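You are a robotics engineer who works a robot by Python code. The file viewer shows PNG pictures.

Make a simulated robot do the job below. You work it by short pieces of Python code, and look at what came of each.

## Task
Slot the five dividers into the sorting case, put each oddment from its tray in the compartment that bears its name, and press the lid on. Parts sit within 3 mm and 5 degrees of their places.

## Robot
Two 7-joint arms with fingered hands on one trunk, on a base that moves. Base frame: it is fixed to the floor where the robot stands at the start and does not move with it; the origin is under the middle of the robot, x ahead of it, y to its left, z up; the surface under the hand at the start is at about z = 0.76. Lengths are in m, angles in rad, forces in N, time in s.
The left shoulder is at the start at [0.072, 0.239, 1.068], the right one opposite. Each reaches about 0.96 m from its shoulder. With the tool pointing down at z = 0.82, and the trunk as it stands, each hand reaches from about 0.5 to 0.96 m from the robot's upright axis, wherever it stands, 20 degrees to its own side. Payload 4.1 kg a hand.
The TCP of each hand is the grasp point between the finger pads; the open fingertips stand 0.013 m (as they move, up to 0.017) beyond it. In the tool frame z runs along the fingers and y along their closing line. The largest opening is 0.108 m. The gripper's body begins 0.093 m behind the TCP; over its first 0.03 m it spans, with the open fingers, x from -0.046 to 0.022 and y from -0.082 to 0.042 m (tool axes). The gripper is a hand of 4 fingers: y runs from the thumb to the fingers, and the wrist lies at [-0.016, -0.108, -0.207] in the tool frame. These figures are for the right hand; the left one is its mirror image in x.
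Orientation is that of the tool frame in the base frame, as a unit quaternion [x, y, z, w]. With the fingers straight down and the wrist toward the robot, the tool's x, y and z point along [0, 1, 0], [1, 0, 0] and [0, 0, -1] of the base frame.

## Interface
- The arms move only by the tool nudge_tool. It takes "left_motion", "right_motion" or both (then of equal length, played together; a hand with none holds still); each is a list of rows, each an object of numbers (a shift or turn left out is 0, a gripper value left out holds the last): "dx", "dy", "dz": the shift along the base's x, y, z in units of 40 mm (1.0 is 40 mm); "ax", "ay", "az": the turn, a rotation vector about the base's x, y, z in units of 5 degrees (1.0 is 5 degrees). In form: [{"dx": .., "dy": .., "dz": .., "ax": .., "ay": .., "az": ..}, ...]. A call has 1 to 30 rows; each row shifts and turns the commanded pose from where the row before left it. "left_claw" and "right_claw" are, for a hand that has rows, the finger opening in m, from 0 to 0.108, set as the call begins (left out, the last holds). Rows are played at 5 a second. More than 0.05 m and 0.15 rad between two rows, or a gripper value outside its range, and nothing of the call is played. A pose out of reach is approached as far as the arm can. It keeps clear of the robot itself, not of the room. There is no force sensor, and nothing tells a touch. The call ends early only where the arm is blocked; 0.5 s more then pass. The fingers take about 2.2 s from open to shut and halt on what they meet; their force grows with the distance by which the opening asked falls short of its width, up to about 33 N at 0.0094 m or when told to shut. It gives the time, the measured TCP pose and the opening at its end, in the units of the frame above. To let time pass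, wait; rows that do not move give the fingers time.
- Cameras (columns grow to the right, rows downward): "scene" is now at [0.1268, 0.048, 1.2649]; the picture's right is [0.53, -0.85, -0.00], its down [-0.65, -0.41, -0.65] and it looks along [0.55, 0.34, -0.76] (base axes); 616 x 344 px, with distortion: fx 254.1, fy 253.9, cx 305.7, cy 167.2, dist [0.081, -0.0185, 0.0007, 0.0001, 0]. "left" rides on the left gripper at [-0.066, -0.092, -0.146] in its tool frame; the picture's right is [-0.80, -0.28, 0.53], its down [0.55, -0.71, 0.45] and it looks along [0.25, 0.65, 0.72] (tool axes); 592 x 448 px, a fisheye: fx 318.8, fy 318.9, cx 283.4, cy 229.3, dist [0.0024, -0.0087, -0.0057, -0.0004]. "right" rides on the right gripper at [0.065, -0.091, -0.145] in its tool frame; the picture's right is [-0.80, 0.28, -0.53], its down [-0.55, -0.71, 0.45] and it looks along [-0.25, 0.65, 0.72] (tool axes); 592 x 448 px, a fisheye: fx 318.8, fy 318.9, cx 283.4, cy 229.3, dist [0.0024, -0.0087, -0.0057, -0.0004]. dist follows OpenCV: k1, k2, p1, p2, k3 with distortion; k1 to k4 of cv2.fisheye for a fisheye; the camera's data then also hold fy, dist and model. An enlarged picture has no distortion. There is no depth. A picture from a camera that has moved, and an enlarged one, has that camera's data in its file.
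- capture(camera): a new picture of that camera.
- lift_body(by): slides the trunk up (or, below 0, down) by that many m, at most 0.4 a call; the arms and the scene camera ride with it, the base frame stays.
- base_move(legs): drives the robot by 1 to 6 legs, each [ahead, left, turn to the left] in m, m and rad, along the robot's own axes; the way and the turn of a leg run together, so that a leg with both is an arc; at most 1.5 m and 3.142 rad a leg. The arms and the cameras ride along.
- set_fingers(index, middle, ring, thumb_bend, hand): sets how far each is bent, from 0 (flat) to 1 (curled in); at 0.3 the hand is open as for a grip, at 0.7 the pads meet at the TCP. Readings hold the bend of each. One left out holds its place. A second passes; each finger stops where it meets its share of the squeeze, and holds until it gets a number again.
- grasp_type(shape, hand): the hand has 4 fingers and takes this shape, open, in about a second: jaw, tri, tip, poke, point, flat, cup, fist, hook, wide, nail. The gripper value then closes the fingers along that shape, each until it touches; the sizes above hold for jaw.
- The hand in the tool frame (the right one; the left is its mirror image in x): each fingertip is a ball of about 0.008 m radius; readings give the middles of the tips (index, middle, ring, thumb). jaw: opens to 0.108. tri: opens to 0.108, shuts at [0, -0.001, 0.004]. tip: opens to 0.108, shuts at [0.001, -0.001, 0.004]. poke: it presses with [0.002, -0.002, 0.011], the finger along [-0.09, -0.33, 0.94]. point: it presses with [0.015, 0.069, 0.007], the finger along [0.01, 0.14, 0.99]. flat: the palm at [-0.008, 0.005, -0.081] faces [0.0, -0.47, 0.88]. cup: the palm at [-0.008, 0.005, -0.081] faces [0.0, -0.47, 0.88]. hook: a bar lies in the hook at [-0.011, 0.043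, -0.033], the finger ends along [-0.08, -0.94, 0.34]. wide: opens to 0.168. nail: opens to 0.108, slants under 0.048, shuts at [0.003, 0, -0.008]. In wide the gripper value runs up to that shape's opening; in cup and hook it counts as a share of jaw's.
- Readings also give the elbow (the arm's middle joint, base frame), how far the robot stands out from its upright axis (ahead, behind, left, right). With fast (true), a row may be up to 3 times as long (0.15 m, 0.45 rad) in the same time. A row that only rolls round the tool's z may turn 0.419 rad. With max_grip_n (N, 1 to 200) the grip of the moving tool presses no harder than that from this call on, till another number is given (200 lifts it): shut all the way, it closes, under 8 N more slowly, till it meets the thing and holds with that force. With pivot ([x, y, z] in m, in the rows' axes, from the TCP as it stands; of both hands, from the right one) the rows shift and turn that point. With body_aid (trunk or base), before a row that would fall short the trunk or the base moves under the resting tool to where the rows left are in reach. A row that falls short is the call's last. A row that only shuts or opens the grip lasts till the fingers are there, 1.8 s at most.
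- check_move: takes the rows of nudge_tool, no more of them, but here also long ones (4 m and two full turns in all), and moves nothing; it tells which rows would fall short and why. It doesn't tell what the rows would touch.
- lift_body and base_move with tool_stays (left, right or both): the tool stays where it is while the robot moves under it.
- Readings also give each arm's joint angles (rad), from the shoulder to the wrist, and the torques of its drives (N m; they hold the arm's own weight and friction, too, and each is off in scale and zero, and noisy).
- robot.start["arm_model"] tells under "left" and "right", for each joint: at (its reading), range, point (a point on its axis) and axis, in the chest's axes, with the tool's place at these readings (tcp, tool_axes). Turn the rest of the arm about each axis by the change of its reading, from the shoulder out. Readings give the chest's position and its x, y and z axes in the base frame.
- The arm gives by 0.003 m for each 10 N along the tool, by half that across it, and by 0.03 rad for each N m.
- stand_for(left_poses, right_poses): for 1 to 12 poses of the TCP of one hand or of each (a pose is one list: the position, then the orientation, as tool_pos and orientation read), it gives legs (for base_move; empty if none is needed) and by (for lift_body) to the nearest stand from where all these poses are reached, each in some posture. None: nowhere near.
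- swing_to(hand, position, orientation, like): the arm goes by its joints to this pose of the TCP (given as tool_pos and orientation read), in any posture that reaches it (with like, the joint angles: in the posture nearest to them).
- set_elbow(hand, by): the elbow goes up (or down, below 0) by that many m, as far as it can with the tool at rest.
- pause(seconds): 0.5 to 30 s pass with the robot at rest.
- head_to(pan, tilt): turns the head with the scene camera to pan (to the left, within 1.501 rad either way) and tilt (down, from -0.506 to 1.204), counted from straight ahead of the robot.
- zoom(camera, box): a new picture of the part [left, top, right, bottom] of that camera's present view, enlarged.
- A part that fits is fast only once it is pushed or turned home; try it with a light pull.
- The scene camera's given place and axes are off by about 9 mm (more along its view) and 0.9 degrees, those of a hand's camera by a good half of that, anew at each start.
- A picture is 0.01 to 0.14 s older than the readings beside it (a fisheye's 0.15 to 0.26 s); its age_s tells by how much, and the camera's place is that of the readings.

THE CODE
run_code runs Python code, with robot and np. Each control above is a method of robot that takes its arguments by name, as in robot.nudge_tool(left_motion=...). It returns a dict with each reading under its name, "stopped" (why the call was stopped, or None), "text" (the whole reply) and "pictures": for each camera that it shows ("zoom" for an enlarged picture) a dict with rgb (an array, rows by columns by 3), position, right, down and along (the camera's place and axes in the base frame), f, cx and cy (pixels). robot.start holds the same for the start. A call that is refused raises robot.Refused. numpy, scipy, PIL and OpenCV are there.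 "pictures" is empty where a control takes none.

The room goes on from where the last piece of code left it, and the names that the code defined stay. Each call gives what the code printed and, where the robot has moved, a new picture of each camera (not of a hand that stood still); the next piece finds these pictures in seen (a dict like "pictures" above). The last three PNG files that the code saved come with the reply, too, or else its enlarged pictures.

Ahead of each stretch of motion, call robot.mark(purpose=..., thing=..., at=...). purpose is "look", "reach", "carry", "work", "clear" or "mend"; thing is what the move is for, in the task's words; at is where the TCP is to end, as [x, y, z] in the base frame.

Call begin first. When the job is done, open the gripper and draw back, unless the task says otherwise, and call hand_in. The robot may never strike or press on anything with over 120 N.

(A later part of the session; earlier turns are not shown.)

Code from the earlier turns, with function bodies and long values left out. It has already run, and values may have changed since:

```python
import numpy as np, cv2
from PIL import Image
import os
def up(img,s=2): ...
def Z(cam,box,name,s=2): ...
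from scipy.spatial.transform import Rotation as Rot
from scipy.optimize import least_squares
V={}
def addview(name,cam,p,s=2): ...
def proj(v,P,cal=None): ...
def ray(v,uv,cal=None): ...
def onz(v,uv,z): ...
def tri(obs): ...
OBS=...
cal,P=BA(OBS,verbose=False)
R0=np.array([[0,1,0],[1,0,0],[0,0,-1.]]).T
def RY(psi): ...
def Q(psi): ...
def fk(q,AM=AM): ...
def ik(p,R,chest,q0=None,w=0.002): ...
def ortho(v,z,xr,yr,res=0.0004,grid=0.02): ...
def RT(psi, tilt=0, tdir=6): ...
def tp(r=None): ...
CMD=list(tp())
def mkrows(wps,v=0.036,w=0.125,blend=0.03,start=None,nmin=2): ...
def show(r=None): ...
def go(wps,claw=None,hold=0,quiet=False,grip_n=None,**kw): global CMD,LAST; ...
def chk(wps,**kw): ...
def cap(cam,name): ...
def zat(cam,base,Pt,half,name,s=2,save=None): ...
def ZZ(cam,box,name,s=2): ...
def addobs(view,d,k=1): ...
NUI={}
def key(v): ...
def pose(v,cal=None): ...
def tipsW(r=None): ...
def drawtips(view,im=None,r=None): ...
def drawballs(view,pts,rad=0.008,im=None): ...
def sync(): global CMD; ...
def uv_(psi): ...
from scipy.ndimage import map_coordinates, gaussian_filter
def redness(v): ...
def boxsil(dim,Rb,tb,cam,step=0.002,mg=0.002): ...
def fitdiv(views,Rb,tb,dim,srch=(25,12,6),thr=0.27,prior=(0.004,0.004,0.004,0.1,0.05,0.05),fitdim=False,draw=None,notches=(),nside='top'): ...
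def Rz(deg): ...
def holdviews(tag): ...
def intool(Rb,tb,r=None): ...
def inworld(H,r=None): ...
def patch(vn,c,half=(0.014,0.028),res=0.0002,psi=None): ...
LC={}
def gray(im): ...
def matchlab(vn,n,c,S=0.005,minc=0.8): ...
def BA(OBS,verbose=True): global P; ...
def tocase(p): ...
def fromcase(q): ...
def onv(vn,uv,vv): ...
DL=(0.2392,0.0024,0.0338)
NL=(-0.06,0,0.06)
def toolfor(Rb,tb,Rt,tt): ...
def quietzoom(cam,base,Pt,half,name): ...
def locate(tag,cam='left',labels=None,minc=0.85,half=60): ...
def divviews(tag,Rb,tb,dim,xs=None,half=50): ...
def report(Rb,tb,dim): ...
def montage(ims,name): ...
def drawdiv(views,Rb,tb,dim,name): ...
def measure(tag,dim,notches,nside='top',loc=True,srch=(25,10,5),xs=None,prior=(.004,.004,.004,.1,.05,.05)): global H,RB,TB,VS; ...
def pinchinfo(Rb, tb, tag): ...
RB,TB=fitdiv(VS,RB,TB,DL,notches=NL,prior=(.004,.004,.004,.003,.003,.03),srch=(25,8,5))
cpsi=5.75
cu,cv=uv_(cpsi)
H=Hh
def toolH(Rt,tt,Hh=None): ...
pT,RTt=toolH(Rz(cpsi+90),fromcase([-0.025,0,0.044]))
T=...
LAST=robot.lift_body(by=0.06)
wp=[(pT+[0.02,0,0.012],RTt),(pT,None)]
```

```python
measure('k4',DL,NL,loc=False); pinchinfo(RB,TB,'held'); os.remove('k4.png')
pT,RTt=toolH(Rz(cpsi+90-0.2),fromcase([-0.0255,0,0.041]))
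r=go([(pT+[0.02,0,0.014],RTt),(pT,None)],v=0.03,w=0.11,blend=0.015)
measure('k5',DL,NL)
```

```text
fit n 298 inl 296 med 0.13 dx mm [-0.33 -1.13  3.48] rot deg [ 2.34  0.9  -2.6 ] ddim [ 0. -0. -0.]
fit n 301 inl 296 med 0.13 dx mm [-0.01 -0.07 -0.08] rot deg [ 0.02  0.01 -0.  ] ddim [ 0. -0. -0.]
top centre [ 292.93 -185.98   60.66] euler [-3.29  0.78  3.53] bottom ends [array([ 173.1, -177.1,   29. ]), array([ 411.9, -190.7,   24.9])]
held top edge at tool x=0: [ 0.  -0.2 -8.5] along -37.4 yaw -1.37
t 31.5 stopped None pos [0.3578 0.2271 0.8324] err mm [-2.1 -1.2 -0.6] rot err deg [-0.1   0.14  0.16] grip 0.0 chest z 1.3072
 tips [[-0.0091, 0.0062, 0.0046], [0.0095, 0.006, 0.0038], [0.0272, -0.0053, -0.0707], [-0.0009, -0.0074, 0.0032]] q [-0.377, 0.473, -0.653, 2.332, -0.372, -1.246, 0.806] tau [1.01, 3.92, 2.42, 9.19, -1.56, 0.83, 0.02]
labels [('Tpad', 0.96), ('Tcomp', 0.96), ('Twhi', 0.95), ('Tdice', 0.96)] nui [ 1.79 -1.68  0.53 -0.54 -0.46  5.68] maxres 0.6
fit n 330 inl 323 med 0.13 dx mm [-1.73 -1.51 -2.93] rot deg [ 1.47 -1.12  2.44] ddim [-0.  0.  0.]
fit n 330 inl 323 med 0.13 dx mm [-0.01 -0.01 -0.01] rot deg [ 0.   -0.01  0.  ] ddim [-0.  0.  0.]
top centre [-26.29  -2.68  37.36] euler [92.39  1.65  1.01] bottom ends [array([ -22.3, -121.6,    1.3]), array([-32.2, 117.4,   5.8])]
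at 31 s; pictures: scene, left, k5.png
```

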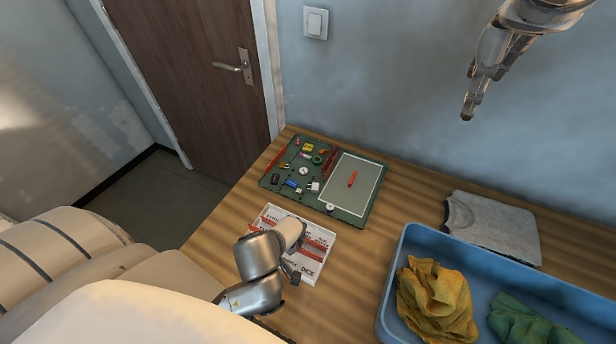

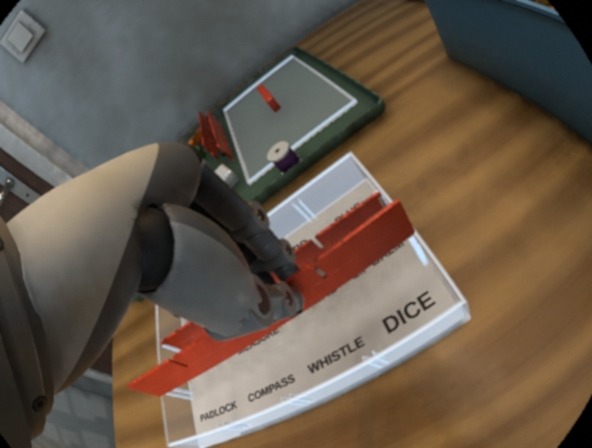

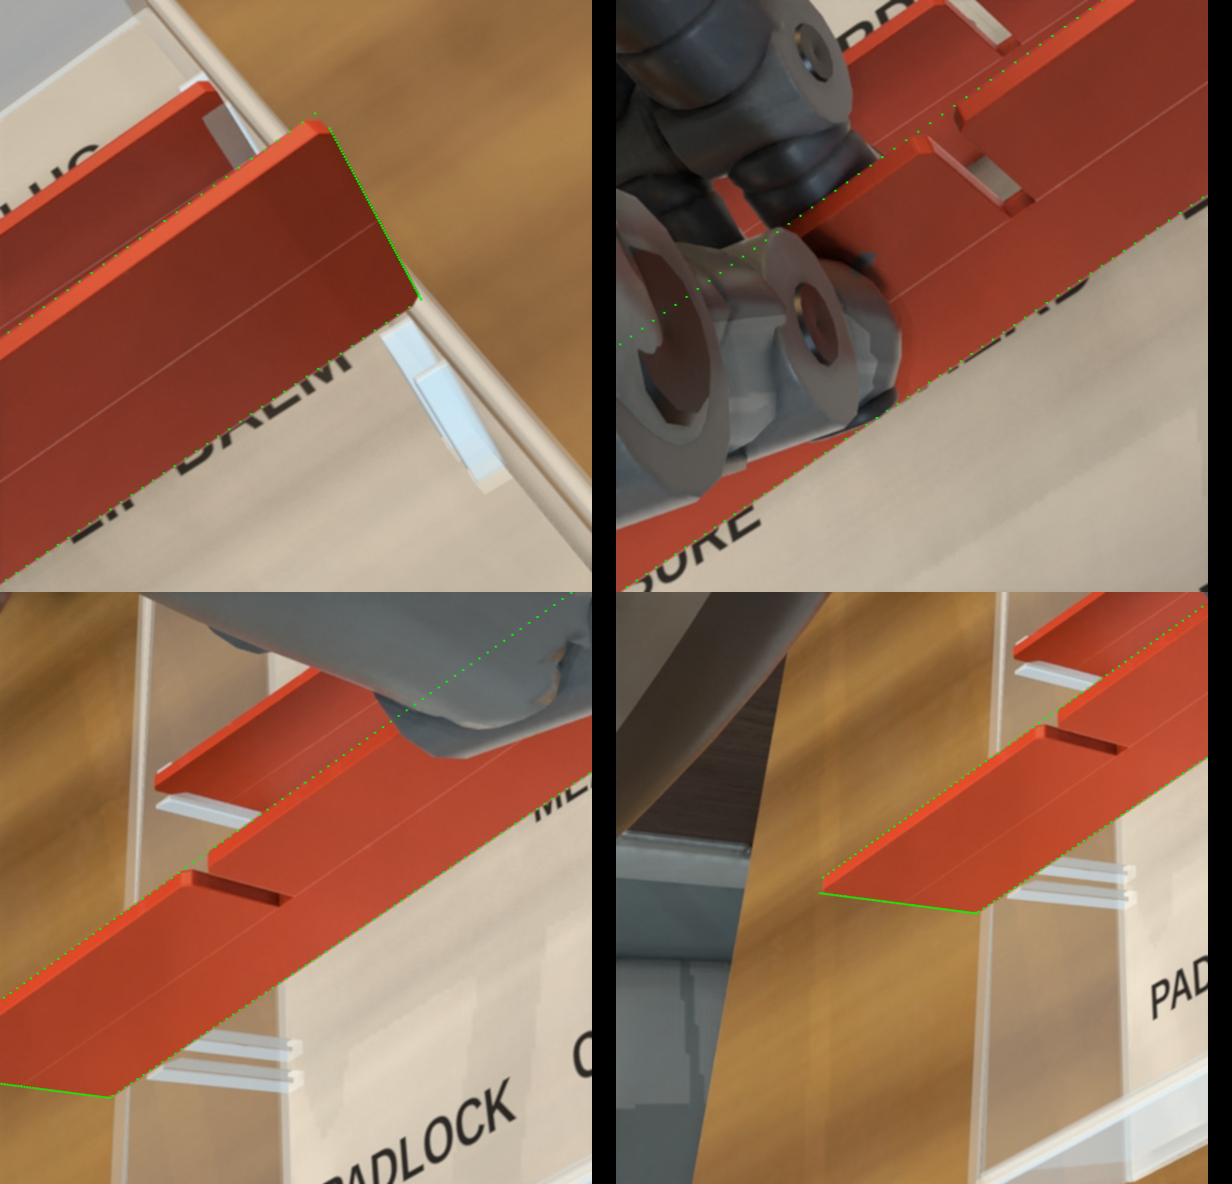

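```python
pinchinfo(RB,TB,'k5')
print(V['k4']['position'],[V[k]['position'] for k in V if k.startswith('k4v')])
measure('k6',DL,NL); pinchinfo(RB,TB,'k6'); os.remove('k6.png')
for k in ('Cnr','Cnl','Cfr'):
    vn=quietzoom('left','k6',P[k],30,'k6'+k)
ims=[]
for k in ('Cnr','Cnl','Cfr'):
    vn='k6'+k
    if vn in V:
        im=V[vn]['rgb'].copy(); u=(proj(vn,P[k])[0]+.5)/2-.5; cv2.drawMarker(im,tuple(int(round(x)) for x in u),(0,255,0),cv2.MARKER_CROSS,15,1); ims.append(im)
montage(ims,'t.png')
```

```text
k5 top edge at tool x=0: [ 0.   2.6 -4.6] along -35.7 yaw -3.72
[0.5866 0.1996 0.9998] [array([0.5866, 0.1996, 0.9998]), array([0.5866, 0.1996, 0.9998]), array([0.5866, 0.1996, 0.9998]), array([0.5866, 0.1996, 0.9998])]
labels [('Tpad', 0.96), ('Tcomp', 0.96), ('Twhi', 0.95), ('Tdice', 0.96)] nui [ 1.79 -1.68  0.53 -0.53 -0.46  5.68] maxres 0.6
fit n 326 inl 319 med 0.14 dx mm [-0.03 -0.   -0.03] rot deg [ 0.06 -0.01  0.  ] ddim [-0.  0.  0.]
fit n 326 inl 319 med 0.13 dx mm [-0. -0. -0.] rot deg [ 0. -0.  0.] ddim [-0.  0.  0.]
top centre [-26.28  -2.71  37.32] euler [92.39  1.72  1.02] bottom ends [array([ -22.3, -121.6,    1.3]), array([-32.3, 117.4,   5.8])]
k6 top edge at tool x=0: [ 0.   2.6 -4.6] along -35.6 yaw -3.72
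at 31 s; pictures: t.png
```

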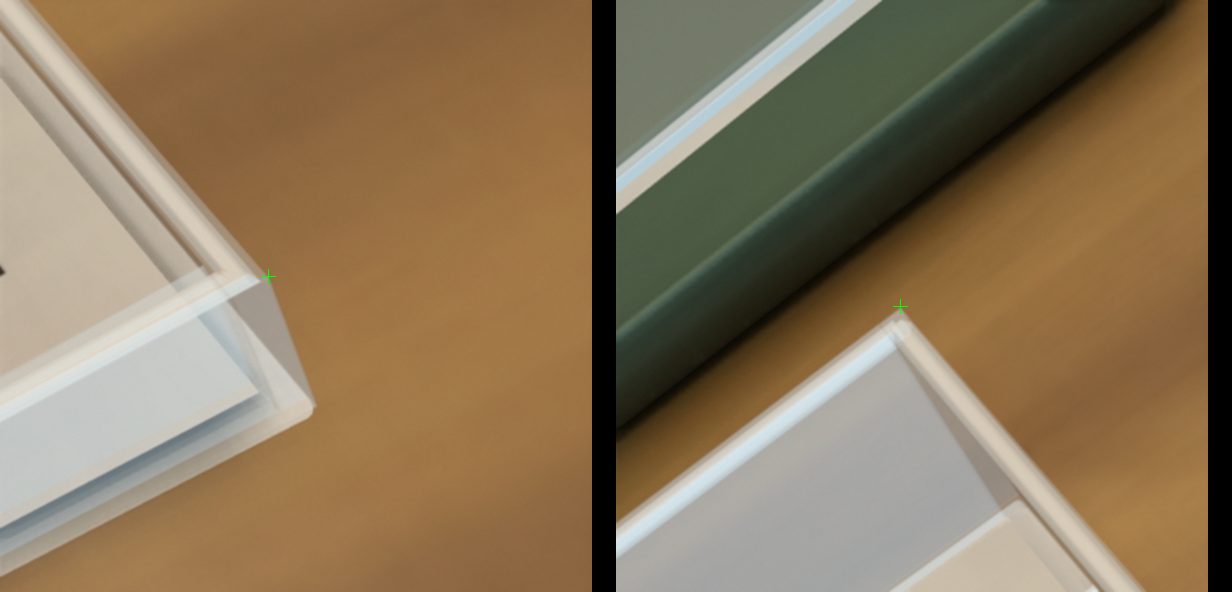

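```python
p1,R1=toolfor(RB,TB,Rz(cpsi+90),fromcase([-0.025,0,0.036]))
r=go([(p1,R1)],v=0.004,w=0.025)
measure('k7',DL,NL); pinchinfo(RB,TB,'k7'); os.remove('k7.png')
```

```text
t 33.0 stopped None pos [0.3577 0.2299 0.8319] err mm [-1.9 -0.9 -0.5] rot err deg [0.03 0.4  0.17] grip 0.0 chest z 1.3072
 tips [[-0.0091, 0.0062, 0.0046], [0.0095, 0.006, 0.0038], [0.0272, -0.0053, -0.0707], [-0.0009, -0.0074, 0.0032]] q [-0.4, 0.508, -0.642, 2.334, -0.358, -1.164, 0.803] tau [-0.25, 3.69, 2.9, 8.63, -1.62, 1.12, 0.01]
labels [('Tpad', 0.97), ('Tcomp', 0.97), ('Twhi', 0.96), ('Tdice', 0.98)] nui [ 0.83 -2.01 -1.34 -0.64  0.1   4.88] maxres 0.7
fit n 316 inl 313 med 0.14 dx mm [-0.38  1.33 -0.26] rot deg [-0.07  0.1  -0.02] ddim [-0.  0.  0.]
fit n 315 inl 313 med 0.13 dx mm [ 0. -0.  0.] rot deg [ 0.  0. -0.] ddim [-0.  0.  0.]
top centre [-26.08  -0.27  36.04] euler [89.99  0.16  0.04] bottom ends [array([ -26.2, -119.8,    2.1]), array([-26.2, 119.4,   2.3])]
k7 top edge at tool x=0: [ 0.   1.2 -4.5] along -35.2 yaw -3.71
at 33 s; pictures: scene, 234_zoom.png, 235_zoom.png, 236_zoom.png
```

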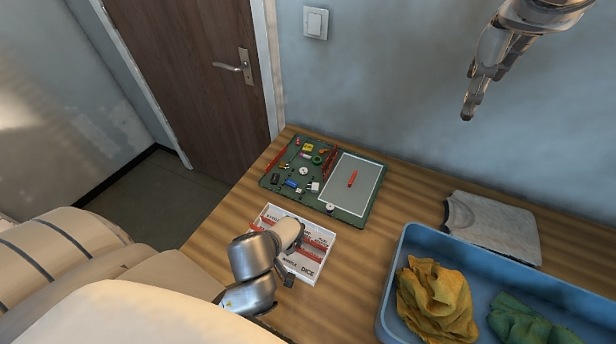

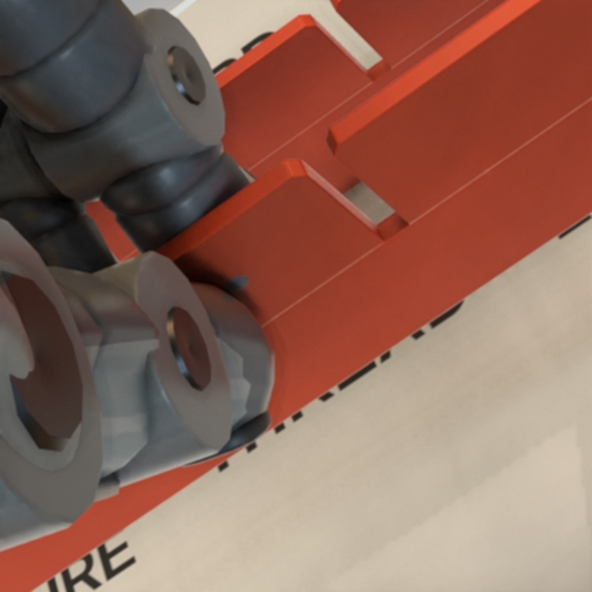

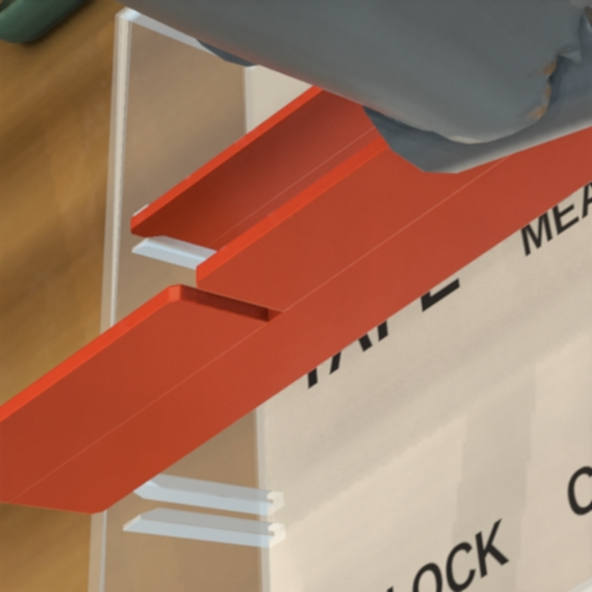

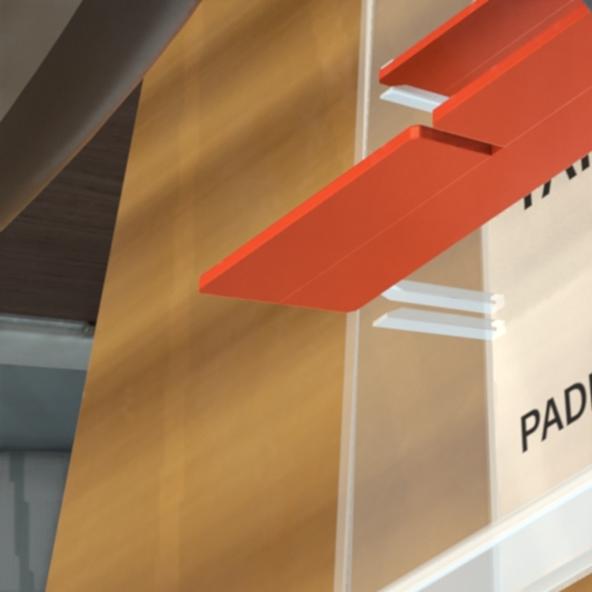

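```python
def ends(dim): return [tocase(TB+RB@np.array([s*dim[0]/2,0,-dim[2]]))*1000 for s in (-1,1)]
p1=CMD[0]+0.0012*cu+0.0002*cv+[0,0,-0.002]
r=go([(p1,None),(p1-[0,0,0.014],None)],v=0.005,blend=0.001)
measure('k8',DL,NL); e=ends(DL)
if all(x[2]<-10 and abs(x[0]+25)<1.5 for x in e):
    os.remove('k8.png')
    dz=-(36.1+np.mean([x[2] for x in e]))/1000-0.0035
    robot.mark(purpose='work',thing='second long divider',at=[float(x) for x in CMD[0]+[0,0,dz]])
    r=go([(CMD[0]+[0,0,dz],None)],v=0.006)
    measure('k9',DL,NL)
```

```text
t 34.7 stopped None pos [0.36   0.2305 0.8176] err mm [-0.8 -0.7  1.2] rot err deg [0.11 0.48 0.18] grip 0.0 chest z 1.3072
 tips [[-0.0104, 0.006, 0.0042], [0.0114, 0.005, 0.0036], [0.0272, -0.0053, -0.0707], [-0.0009, -0.0074, 0.0032]] q [-0.405, 0.499, -0.637, 2.285, -0.367, -1.117, 0.812] tau [0.44, 3.7, 3.33, 8.9, -1.49, 1.15, 0.11]
labels [('Tpad', 0.97), ('Tcomp', 0.96), ('Twhi', 0.96), ('Tdice', 0.96)] nui [ 0.81 -1.01 -0.12  0.01 -0.08  5.64] maxres 0.6
fit n 301 inl 292 med 0.14 dx mm [ 0.11  1.08 -0.35] rot deg [ 0.02  0.29 -0.3 ] ddim [ 0. -0. -0.]
fit n 300 inl 295 med 0.15 dx mm [0. 0. 0.] rot deg [-0.  0. -0.] ddim [ 0. -0. -0.]
top centre [-24.81   0.2   21.44] euler [89.7   0.26 -0.15] bottom ends [array([ -25.6, -119.5,  -12. ]), array([-24.3, 119.7, -12.7])]
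t 36.6 stopped None pos [0.3599 0.2309 0.7942] err mm [-0.9 -0.3  5.1] rot err deg [0.2  0.23 0.1 ] grip 0.0 chest z 1.3093
 tips [[-0.0093, 0.0058, 0.0038], [0.0107, 0.0053, 0.0044], [0.0272, -0.0053, -0.0707], [-0.001, -0.0067, 0.0016]] q [-0.412, 0.49, -0.639, 2.206, -0.389, -1.04, 0.838] tau [-1.46, 4.82, 1.01, 5.42, -0.21, -0.03, -0.01]
labels [('Tpad', 0.93), ('Tcomp', 0.92), ('Twhi', 0.87), ('Tdice', 0.93)] nui [ 2.33 -2.57 -0.85  0.16  0.01  6.14] maxres 0.6
fit n 307 inl 297 med 0.15 dx mm [-0.52 -0.93 -0.61] rot deg [0.68 0.2  0.05] ddim [-0.  0.  0.]
fit n 306 inl 298 med 0.13 dx mm [-0.01 -0.02 -0.03] rot deg [ 0.01 -0.01  0.01] ddim [-0.  0.  0.]
top centre [-23.9    0.07  -2.56] euler [89.68  0.69 -0.28] bottom ends [array([ -25. , -119.7,  -35.8]), array([-23.6, 119.5, -36.9])]
at 37 s; pictures: scene, left, k9.png
```

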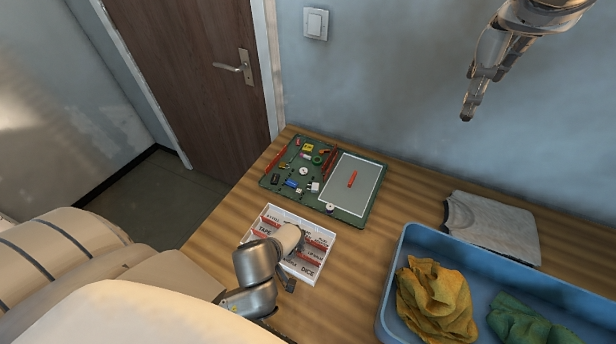

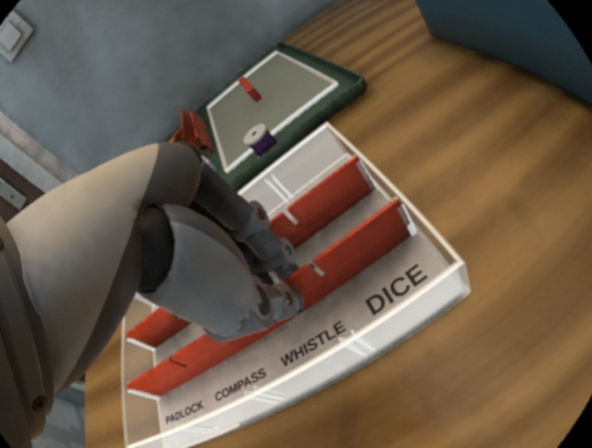

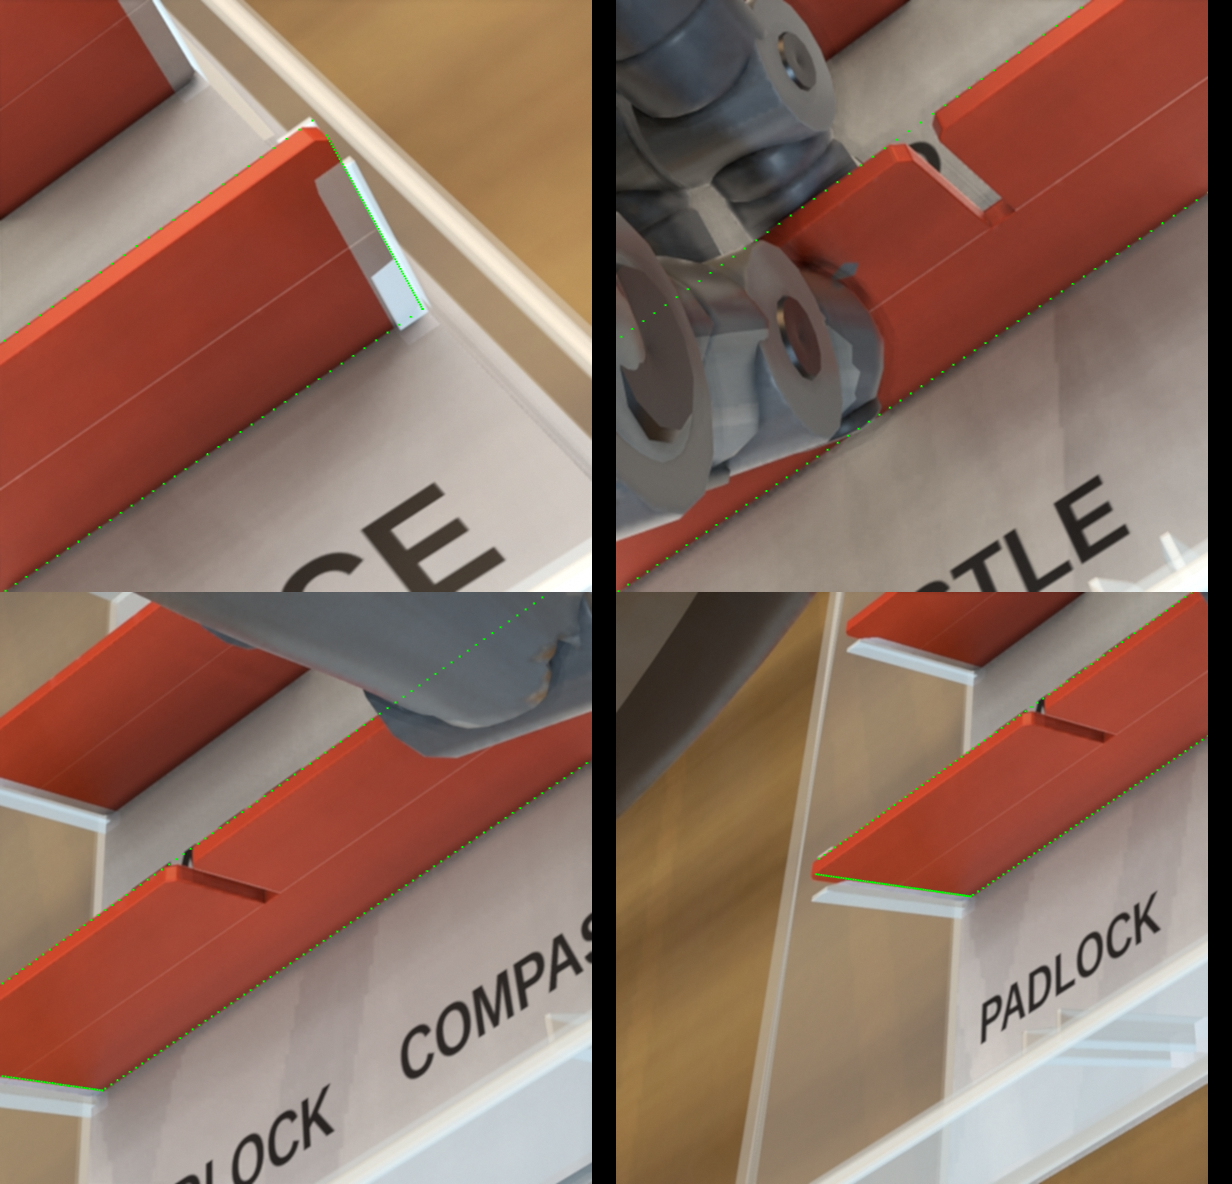

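```python
DS=(0.1492,0.0024,0.0338); NS=(-0.025,0.025)
def divpose(n):
    a,b=P[n+'tn'],P[n+'tf']; d_=b-a; c=(a+b)/2; c[2]=0.7973; return np.degrees(np.arctan2(d_[1],d_[0])),c
for n in ('S1','S2','S3'): print(n,divpose(n),P[n+'tn'])
y3,c3=divpose('S3'); u3,_=uv_(y3); g3=c3-0.0535*u3; g3[2]=0.7932
robot.mark(purpose='clear',thing='second long divider',at=[0.36,0.231,0.845])
r=go([(CMD[0]+[0,0,0.005],None)],claw=0.019,nmin=1,hold=1,quiet=True)
wp=[(CMD[0]+[0,0,0.05],None),(g3+[-0.01,0,0.055],RT(y3-94)),(g3+[0,0,0.026],None)]
chk(wp)
robot.mark(purpose='reach',thing='short divider beside the lid',at=[float(x) for x in g3])
r=go(wp,blend=0.025)
H=intool(Rz(y3),c3)
measure('a1',DS,NS,nside='bot',loc=False,xs=[-0.065,-0.02,0.02,0.06],prior=(.004,.004,.002,.003,.003,.03),srch=(15,8,5)); q=pinchinfo(RB,TB,'S3'); print(TB)
```

```text
S1 (np.float64(3.806188066087588), array([0.6299, 0.504 , 0.7973])) [0.5565 0.4991 0.7976]
S2 (np.float64(6.063531183921885), array([0.7482, 0.3301, 0.7973])) [0.6739 0.3222 0.7987]
S3 (np.float64(8.091288558354025), array([0.7137, 0.3048, 0.7973])) [0.6404 0.2944 0.7969]
17 every row is in reach
left fingertips at the last pose, as now bent (base frame): [[0.651, 0.28, 0.815], [0.67, 0.281, 0.815], [0.685, 0.306, 0.885], [0.658, 0.314, 0.816]]
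t 41.5 stopped None pos [0.6598 0.2977 0.819 ] err mm [-0.9  0.4 -0.2] rot err deg [-0.12  0.11  0.38] grip 0.0195 chest z 1.3084
 tips [[-0.009, 0.0166, 0.0044], [0.0104, 0.017, 0.0046], [0.0267, -0.0078, -0.0596], [0.0008, -0.0178, 0.0036]] q [0.794, 0.82, -0.913, 1.197, 1.794, -1.096, -1.274] tau [29.5, 13.04, 10.31, 3.06, -0.22, 0.38, 0.09]
fit n 270 inl 225 med 0.19 dx mm [ 2.68 -2.14 -1.24] rot deg [ 0.14  0.03 -0.09] ddim [-0.  0.  0.]
fit n 251 inl 225 med 0.14 dx mm [ 0.01 -0.   -0.  ] rot deg [ 0.02  0.02 -0.01] ddim [-0.  0.  0.]
top centre [337.61   1.46  -4.43] euler [2.25 0.06 0.16] bottom ends [array([263. ,  -1.4, -38.2]), array([412.1,   4.5, -38.3])]
S3 top edge at tool x=0: [ 0.   2.6 22.9] along -57.3 yaw -3.52
[0.7167 0.3031 0.7961]
at 42 s; pictures: scene, left, a1.png
```

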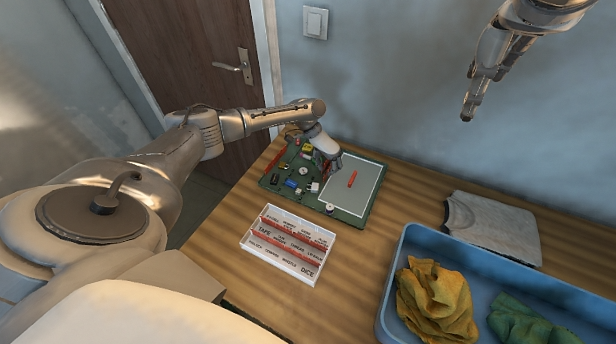

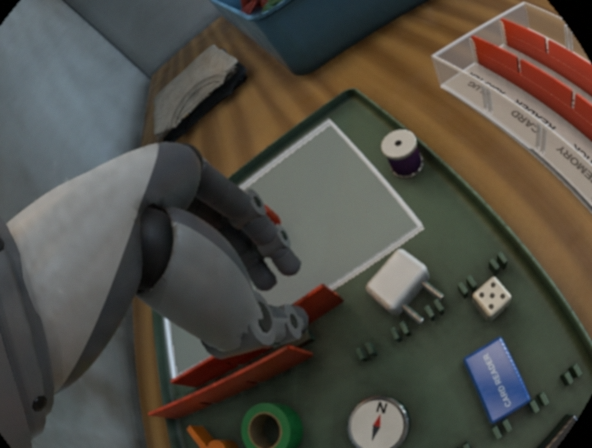

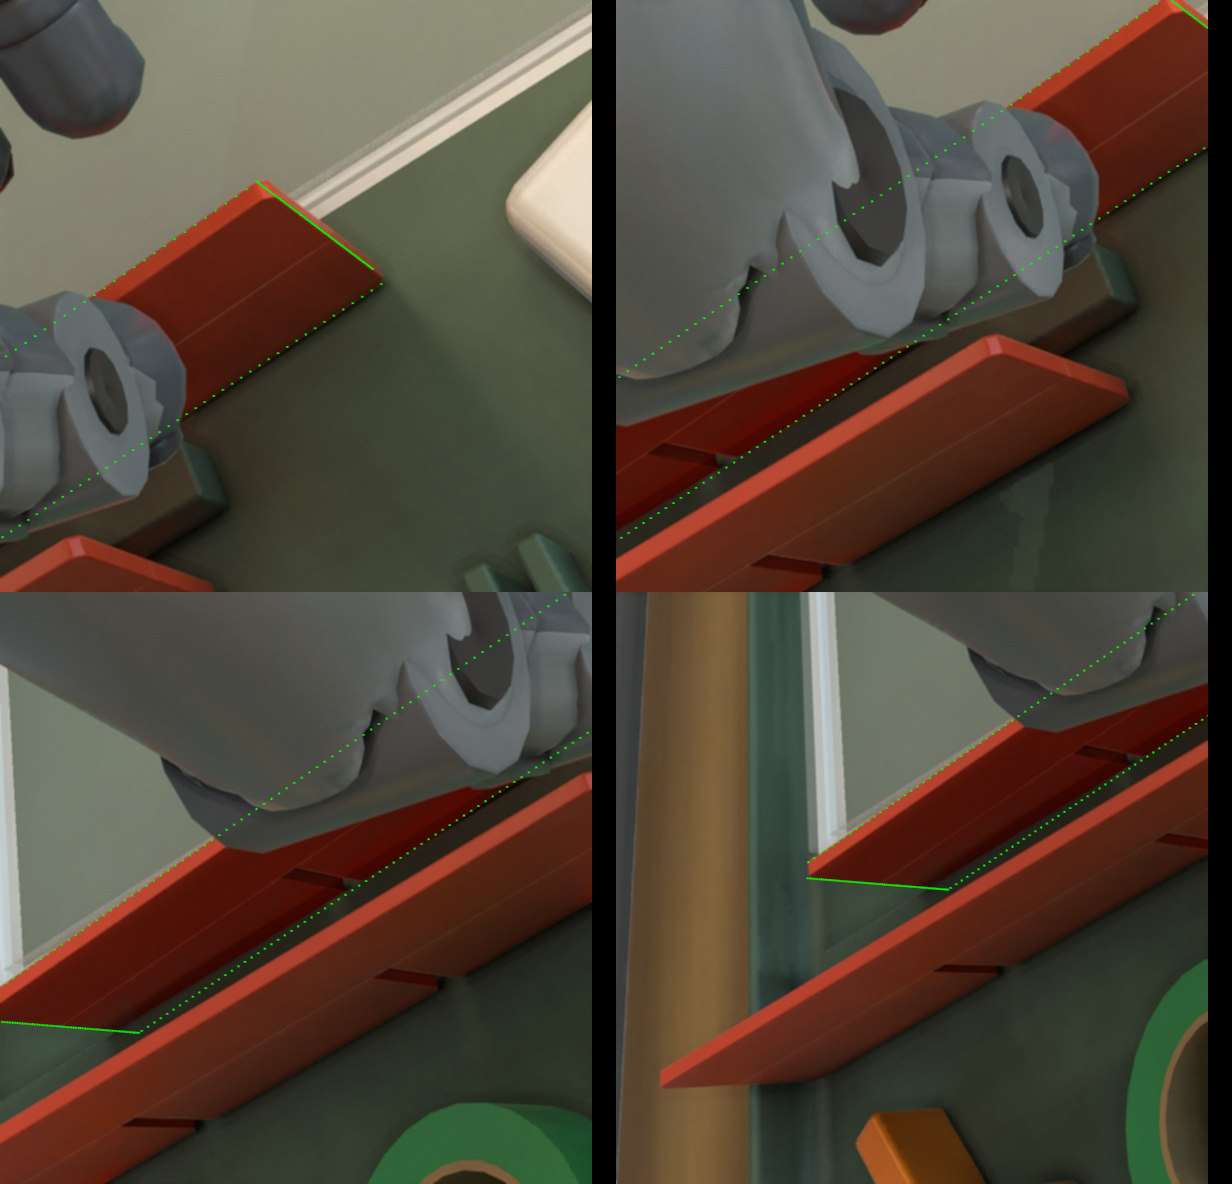

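```python
ims=[]
for k in ('spool','dice','compass','tape'):
    vn=quietzoom('left','a1',P[k],40,'a1'+k); im=V[vn]['rgb'].copy(); u=(proj(vn,P[k])[0]+.5)/2-.5; print(k,u)
    cv2.drawMarker(im,tuple(int(round(x)) for x in u),(0,0,255),cv2.MARKER_CROSS,11,1); ims.append(im)
montage(ims,'t.png')
Image.fromarray(ortho('a1',0.775,(0.52,0.78),(0.2,0.48),res=0.00025)).save('o2.png')
```

```text
spool [269.6998 321.1569]
dice [251.3028 267.0244]
compass [278.7329 398.3704]
tape [302.2797 445.3719]
at 42 s; pictures: t.png, o2.png
```

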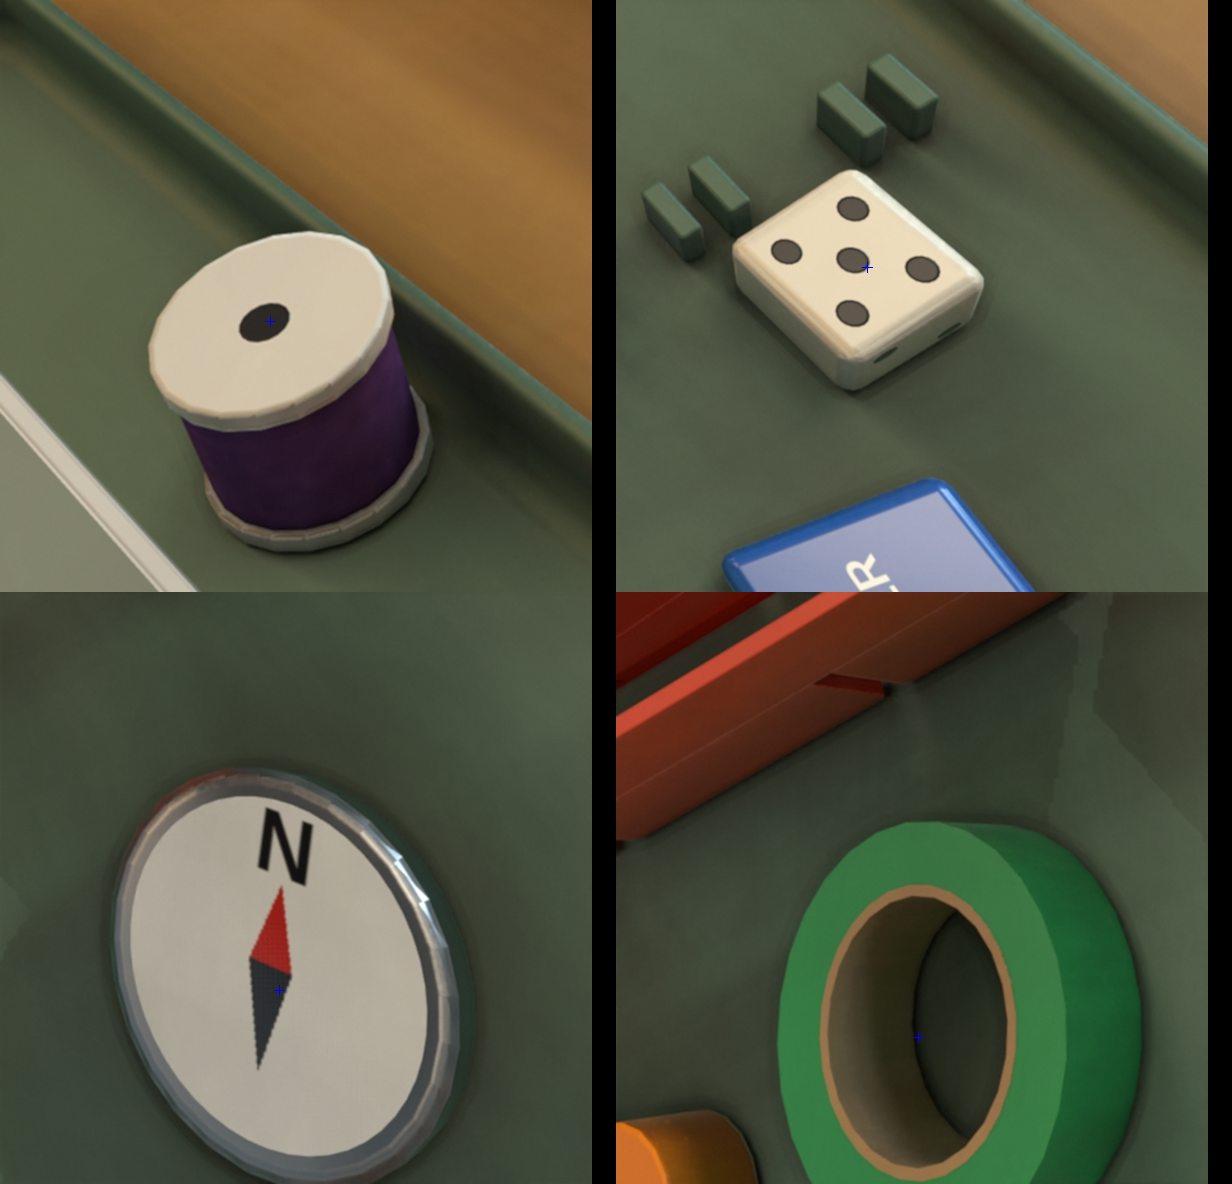

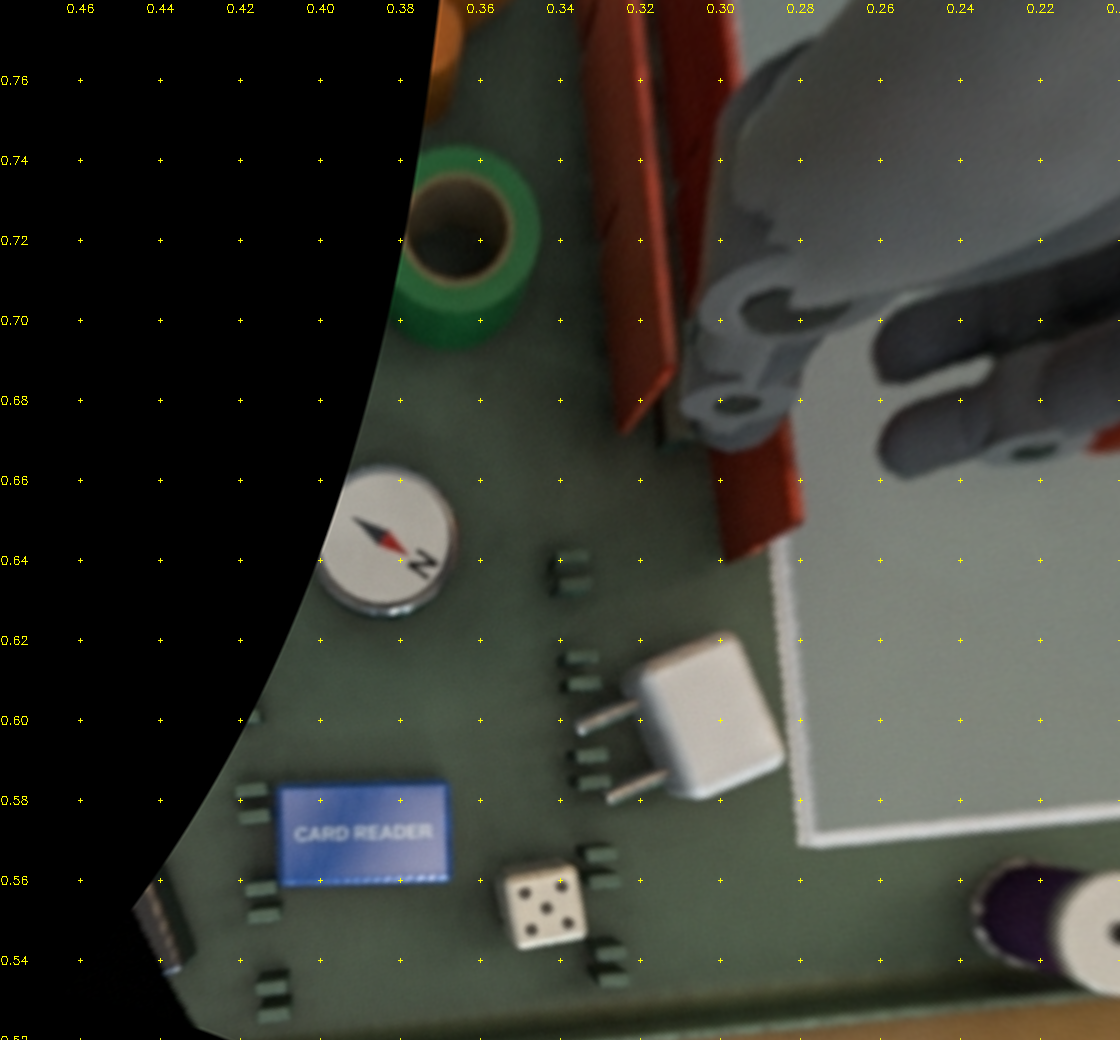

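```python
addobs('a1spool',{'spool':(264,322)},2);addobs('a1dice',{'dice':(237,260)},2);addobs('a1compass',{'compass':(271,374)},2);addobs('a1tape',{'tape':(301,436)},2)
addobs('a1v1',{'S2tn':(378,344),'S2bn':(511,392)},2);addobs('a1v3',{'S2tf':(46,488),'S3tf':(193,278)},2);addobs('a1v0',{'S3tn':(266,187),'S3bn':(380,280)},2)
BA(OBS)
C=np.mean([P[k] for k in ('Cfl','Cfr','Cnl','Cnr')],0); ZT=C[2]; ZF=np.mean([P[k][2] for k in LC])
dv=P['Cfl']+P['Cnl']-P['Cfr']-P['Cnr']; cpsi=float(np.degrees(np.arctan2(-dv[0],dv[1]))); cu,cv=uv_(cpsi); print(C,ZF,cpsi)
```

```text
L1tl [0.5103 0.4818 0.798 ] maxres 1.6
L1tr [0.5379 0.2448 0.7973] maxres 2.4
L1br [0.537  0.2443 0.7668] maxres 3.0
L2tf [0.8074 0.1268 0.799 ] maxres 3.4
L2tn [0.5716 0.1013 0.7985] maxres 1.6
L2bn [0.5719 0.1021 0.7648] maxres 4.7
S1tf [0.7029 0.5083 0.7993] maxres 2.0
S1bf [0.7042 0.5083 0.7652] maxres 1.1
S1tn [0.5563 0.4986 0.7981] maxres 4.0
S1bn [0.5575 0.4995 0.764 ] maxres 2.0
S2tf [0.8219 0.3375 0.7985] maxres 1.2
S2tn [0.6753 0.3224 0.7981] maxres 4.2
S2bn [0.6752 0.3227 0.7654] maxres 3.2
S3tf [0.787  0.315  0.7985] maxres 2.4
S3tn [0.6409 0.2939 0.7976] maxres 4.9
S3bn [0.6415 0.2947 0.7646] maxres 2.3
lidfl [0.8184 0.3009 0.7697] maxres 0.7
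lidfr [0.8349 0.1387 0.7698] maxres 1.1
lidnr [0.5831 0.1125 0.7674] maxres 3.5
lidnl [0.5665 0.2753 0.7673] maxres 3.1
spool [0.5494 0.2169 0.7918] maxres 8.1
dice [0.5533 0.3462 0.7824] maxres 2.2
compass [0.6443 0.3853 0.7765] maxres 3.5
tape [0.7168 0.3679 0.7823] maxres 2.4
Cfl [0.4461 0.3975 0.8013] maxres 2.2
Cfr [0.4706 0.153  0.801 ] maxres 0.9
Cnl [0.2909 0.382  0.8005] maxres 1.8
Cnr [0.3155 0.1374 0.801 ] maxres 2.3
Tcell [0.4216 0.3618 0.765 ] maxres 0.3
Tmem [0.4275 0.3019 0.765 ] maxres 0.2
Tcard [0.4335 0.2421 0.765 ] maxres 0.3
Tplug [0.4394 0.1823 0.765 ] maxres 0.1
Ttape [0.3715 0.3569 0.7649] maxres 0.5
Ttm [0.3775 0.297  0.765 ] maxres 0.3
Tthread [0.3835 0.2371 0.765 ] maxres 0.4
Tlip [0.3894 0.1773 0.7649] maxres 0.4
Tpad [0.3215 0.3519 0.765 ] maxres 0.3
Tcomp [0.3275 0.2921 0.7649] maxres 0.2
Twhi [0.3335 0.2322 0.7649] maxres 0.1
Tdice [0.3395 0.1723 0.7649] maxres 0.3
scene [  5.5464  -4.8606 -18.9604   5.6299  -8.1248  -4.8884] +- [1.7 1.4 1.3 2.4 2.6 2.1]
left [ 0.2991  2.6997 -2.3684  9.0462  0.9707  0.1119] +- [0.7 0.7 1.1 2.2 2.4 2. ]
right [  1.6093  -0.7574 -13.2474  -1.7841   3.4529   1.114 ] +- [1.  0.8 1.7 2.7 3.4 2.4]
('left', 0.323, 0.1627, 0.9942) [ 0.4384 -0.4201 -0.5049 -0.2892  0.0347 -0.8041] +- [0.6 0.7 0.6 1.1 1.2 1. ]
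('left', 0.3554, 0.4011, 1.1734) [ 0.1977 -0.5126 -0.6025 -0.1327  0.0664  0.9718] +- [0.6 0.8 0.7 1.1 1.1 1. ]
('left', 0.4497, 0.2593, 0.9878) [ 0.0819  0.4546 -0.4664  0.3081  0.0357  0.2361] +- [0.5 0.7 0.6 1.1 1.1 1. ]
('left', 0.586, 0.2009, 0.9626) [-0.1817  0.4642  0.6108 -0.0499  0.3312 -0.8455] +- [0.6 0.7 0.7 1.2 1.2 1.5]
('left', 0.5873, 0.3838, 0.9666) [-0.4056  0.5243  0.4357 -0.1471  0.0582 -0.039 ] +- [0.6 0.8 0.6 1.2 1.1 1. ]
('right', 0.4715, 0.08, 1.1953) [-0.4265  0.3184 -0.3196  0.1045  0.2763 -0.1396] +- [0.9 0.7 0.8 1.2 1.2 1.2]
('scene', 0.1268, 0.048, 1.2649) [ 0.1474 -0.172   0.3728 -0.1964 -0.5582 -0.4576] +- [0.7 0.6 0.7 1.  1.1 0.9]
('scene', 0.1271, 0.0482, 1.444) [ 0.1137 -0.7823  0.4648 -0.1313 -0.5144 -0.1102] +- [0.7 0.9 0.8 1.  1.1 0.9]
[0.3808 0.2675 0.8009] 0.7649621402894073 5.746708999608195
at 42 s; pictures: none, as the robot has not moved
```

```python
def fitdiv(views,Rb,tb,dim,srch=(25,12,6),prior=(0.004,0.004,0.004,0.1,0.05,0.05),fitdim=False,notches=(),nside='top',quiet=False):
    x=np.zeros(9); R00,t00=Rb.copy(),tb.copy()
    def mk(x): return R00@Rot.from_rotvec(x[3:6]).as_matrix(),t00+R00@x[:3]
    for S in srch:
        Rb,tb=mk(x); data=[]
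        for vn in views:
            v=V[vn]; s=v['s']; pts,dirs,cen=boxsil(dim,Rb,tb,pose(v)[1],step=0.0015)
            keep=np.ones(len(pts),bool)
            for nx in notches: keep&=~((np.abs(pts[:,0]-nx)<0.005)&(dirs[:,0]>0)&((pts[:,2]>-0.01) if nside=='top' else (pts[:,2]<-0.01)))
            pts,dirs=pts[keep],dirs[keep]; sc=1+x[6:9]/np.array(dim)
            W=lambda p:(p*sc)@Rb.T+tb
            u=(proj(v,W(pts))+.5)/s-.5; u2=(proj(v,W(pts+dirs*.001))+.5)/s-.5
            inn=np.where(dirs[:,:1]>0,np.c_[pts[:,0],0*pts[:,0]+cen[1],0*pts[:,0]+cen[2]],np.c_[pts[:,0]*.8,0*pts[:,0],pts[:,2]])
            uc=(proj(v,W(inn))+.5)/s-.5
            tg=u2-u;tg/=np.linalg.norm(tg,axis=1)[:,None]; n=np.c_[-tg[:,1],tg[:,0]]; n*=np.sign(((u-uc)*n).sum(1))[:,None]
            red=redness(v);Hh,Ww=red.shape; ts=np.arange(-S-3,S+3.1,.25)
            for i in range(len(pts)):
                q=u[i]+ts[:,None]*n[i]
                if q.min()<1 or q[:,0].max()>Ww-2 or q[:,1].max()>Hh-2: continue
                pr=map_coordinates(red,[q[:,1],q[:,0]],order=1)
                dr=pr[:-20]-pr[20:]; g=(pr[6:-14]-pr[14:-6]); tc=ts[10:-10]
                ok=(g[1:-1]>=g[:-2])&(g[1:-1]>g[2:])&(dr[1:-1]>0.07)&(pr[:-20][1:-1]>0.17)&(pr[20:][1:-1]<0.2)&(g[1:-1]>0.035)
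                k=np.where(ok)[0]+1
                if len(k)==0: continue
                k=k[np.argmin(np.abs(tc[k]))]
                data.append((vn,pts[i],u[i]+tc[k]*n[i],n[i]))
        G={}
        for vn in views:
            D=[d_ for d_ in data if d_[0]==vn]
            if D: G[vn]=tuple(np.array([d_[k] for d_ in D]) for k in (1,2,3))
        sd=np.array(list(prior)+([.001,.0003,.001] if fitdim else [1e-6]*3))
        def res(x):
            Rb,tb=mk(x); sc=1+x[6:9]/np.array(dim); r=[]
            for vn,(p,q,n) in G.items(): r.append((((proj(vn,(p*sc)@Rb.T+tb)+.5)/V[vn]['s']-.5-q)*n).sum(1))
            return np.concatenate(r+[3*x/sd])
        so=least_squares(res,x,x_scale=sd,loss='cauchy' if S<12 else 'soft_l1',f_scale=1.0); x=so.x
    Rb,tb=mk(x); rr=so.fun[:-9]
    if not quiet: print('fit n',len(rr),'inl',(np.abs(rr)<1).sum(),'med %.2f'%np.median(np.abs(rr)),'dx mm',np.round(x[:3]*1000,2),'rot deg',np.round(np.degrees(x[3:6]),2),'ddim',np.round(x[6:]*1000,2))
    return Rb,tb
sv=NUI.pop(key(V['a1']),None)
VS=['a1v0','a1v1','a1v2','a1v3']
RB,TB=fitdiv(VS,Rz(8),np.array([0.7152,0.3035,0.798]),DS,notches=NS,nside='bot',prior=(.004,.004,.002,.003,.003,.03),srch=(25,14,8,5)); print(TB); q=pinchinfo(RB,TB,'S3'); drawdiv(VS,RB,TB,DS,'t.png')
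R2_,t2_=fitdiv(VS,Rz(6.06),np.array([0.7495,0.329,0.798]),DS,notches=NS,nside='bot',prior=(.004,.004,.002,.003,.003,.03),srch=(25,14,8,5)); print(t2_,Rot.from_matrix(R2_).as_euler('zyx',degrees=True))
p,R=tp(); print('S2 near end in tool',R.T@(t2_-R2_[:,0]*DS[0]/2-p)*1000,'S3 near end',R.T@(TB-RB[:,0]*DS[0]/2-p)*1000)
```

```text
fit n 359 inl 305 med 0.26 dx mm [-0.05  0.27 -0.43] rot deg [-0.02  0.01  0.  ] ddim [-0. -0. -0.]
[0.7151 0.3038 0.7976]
S3 top edge at tool x=0: [ 0.   1.7 21.4] along -55.8 yaw -3.53
fit n 499 inl 462 med 0.25 dx mm [-0.42  0.36  0.81] rot deg [ 0.6   0.02 -0.35] ddim [0. 0. 0.]
[0.749  0.3293 0.7988] [5.7107 0.0826 0.5899]
S2 near end in tool [ 16.8996 -22.9833  20.0834] S3 near end [-18.7986   2.819   21.463 ]
at 42 s; pictures: t.png
```

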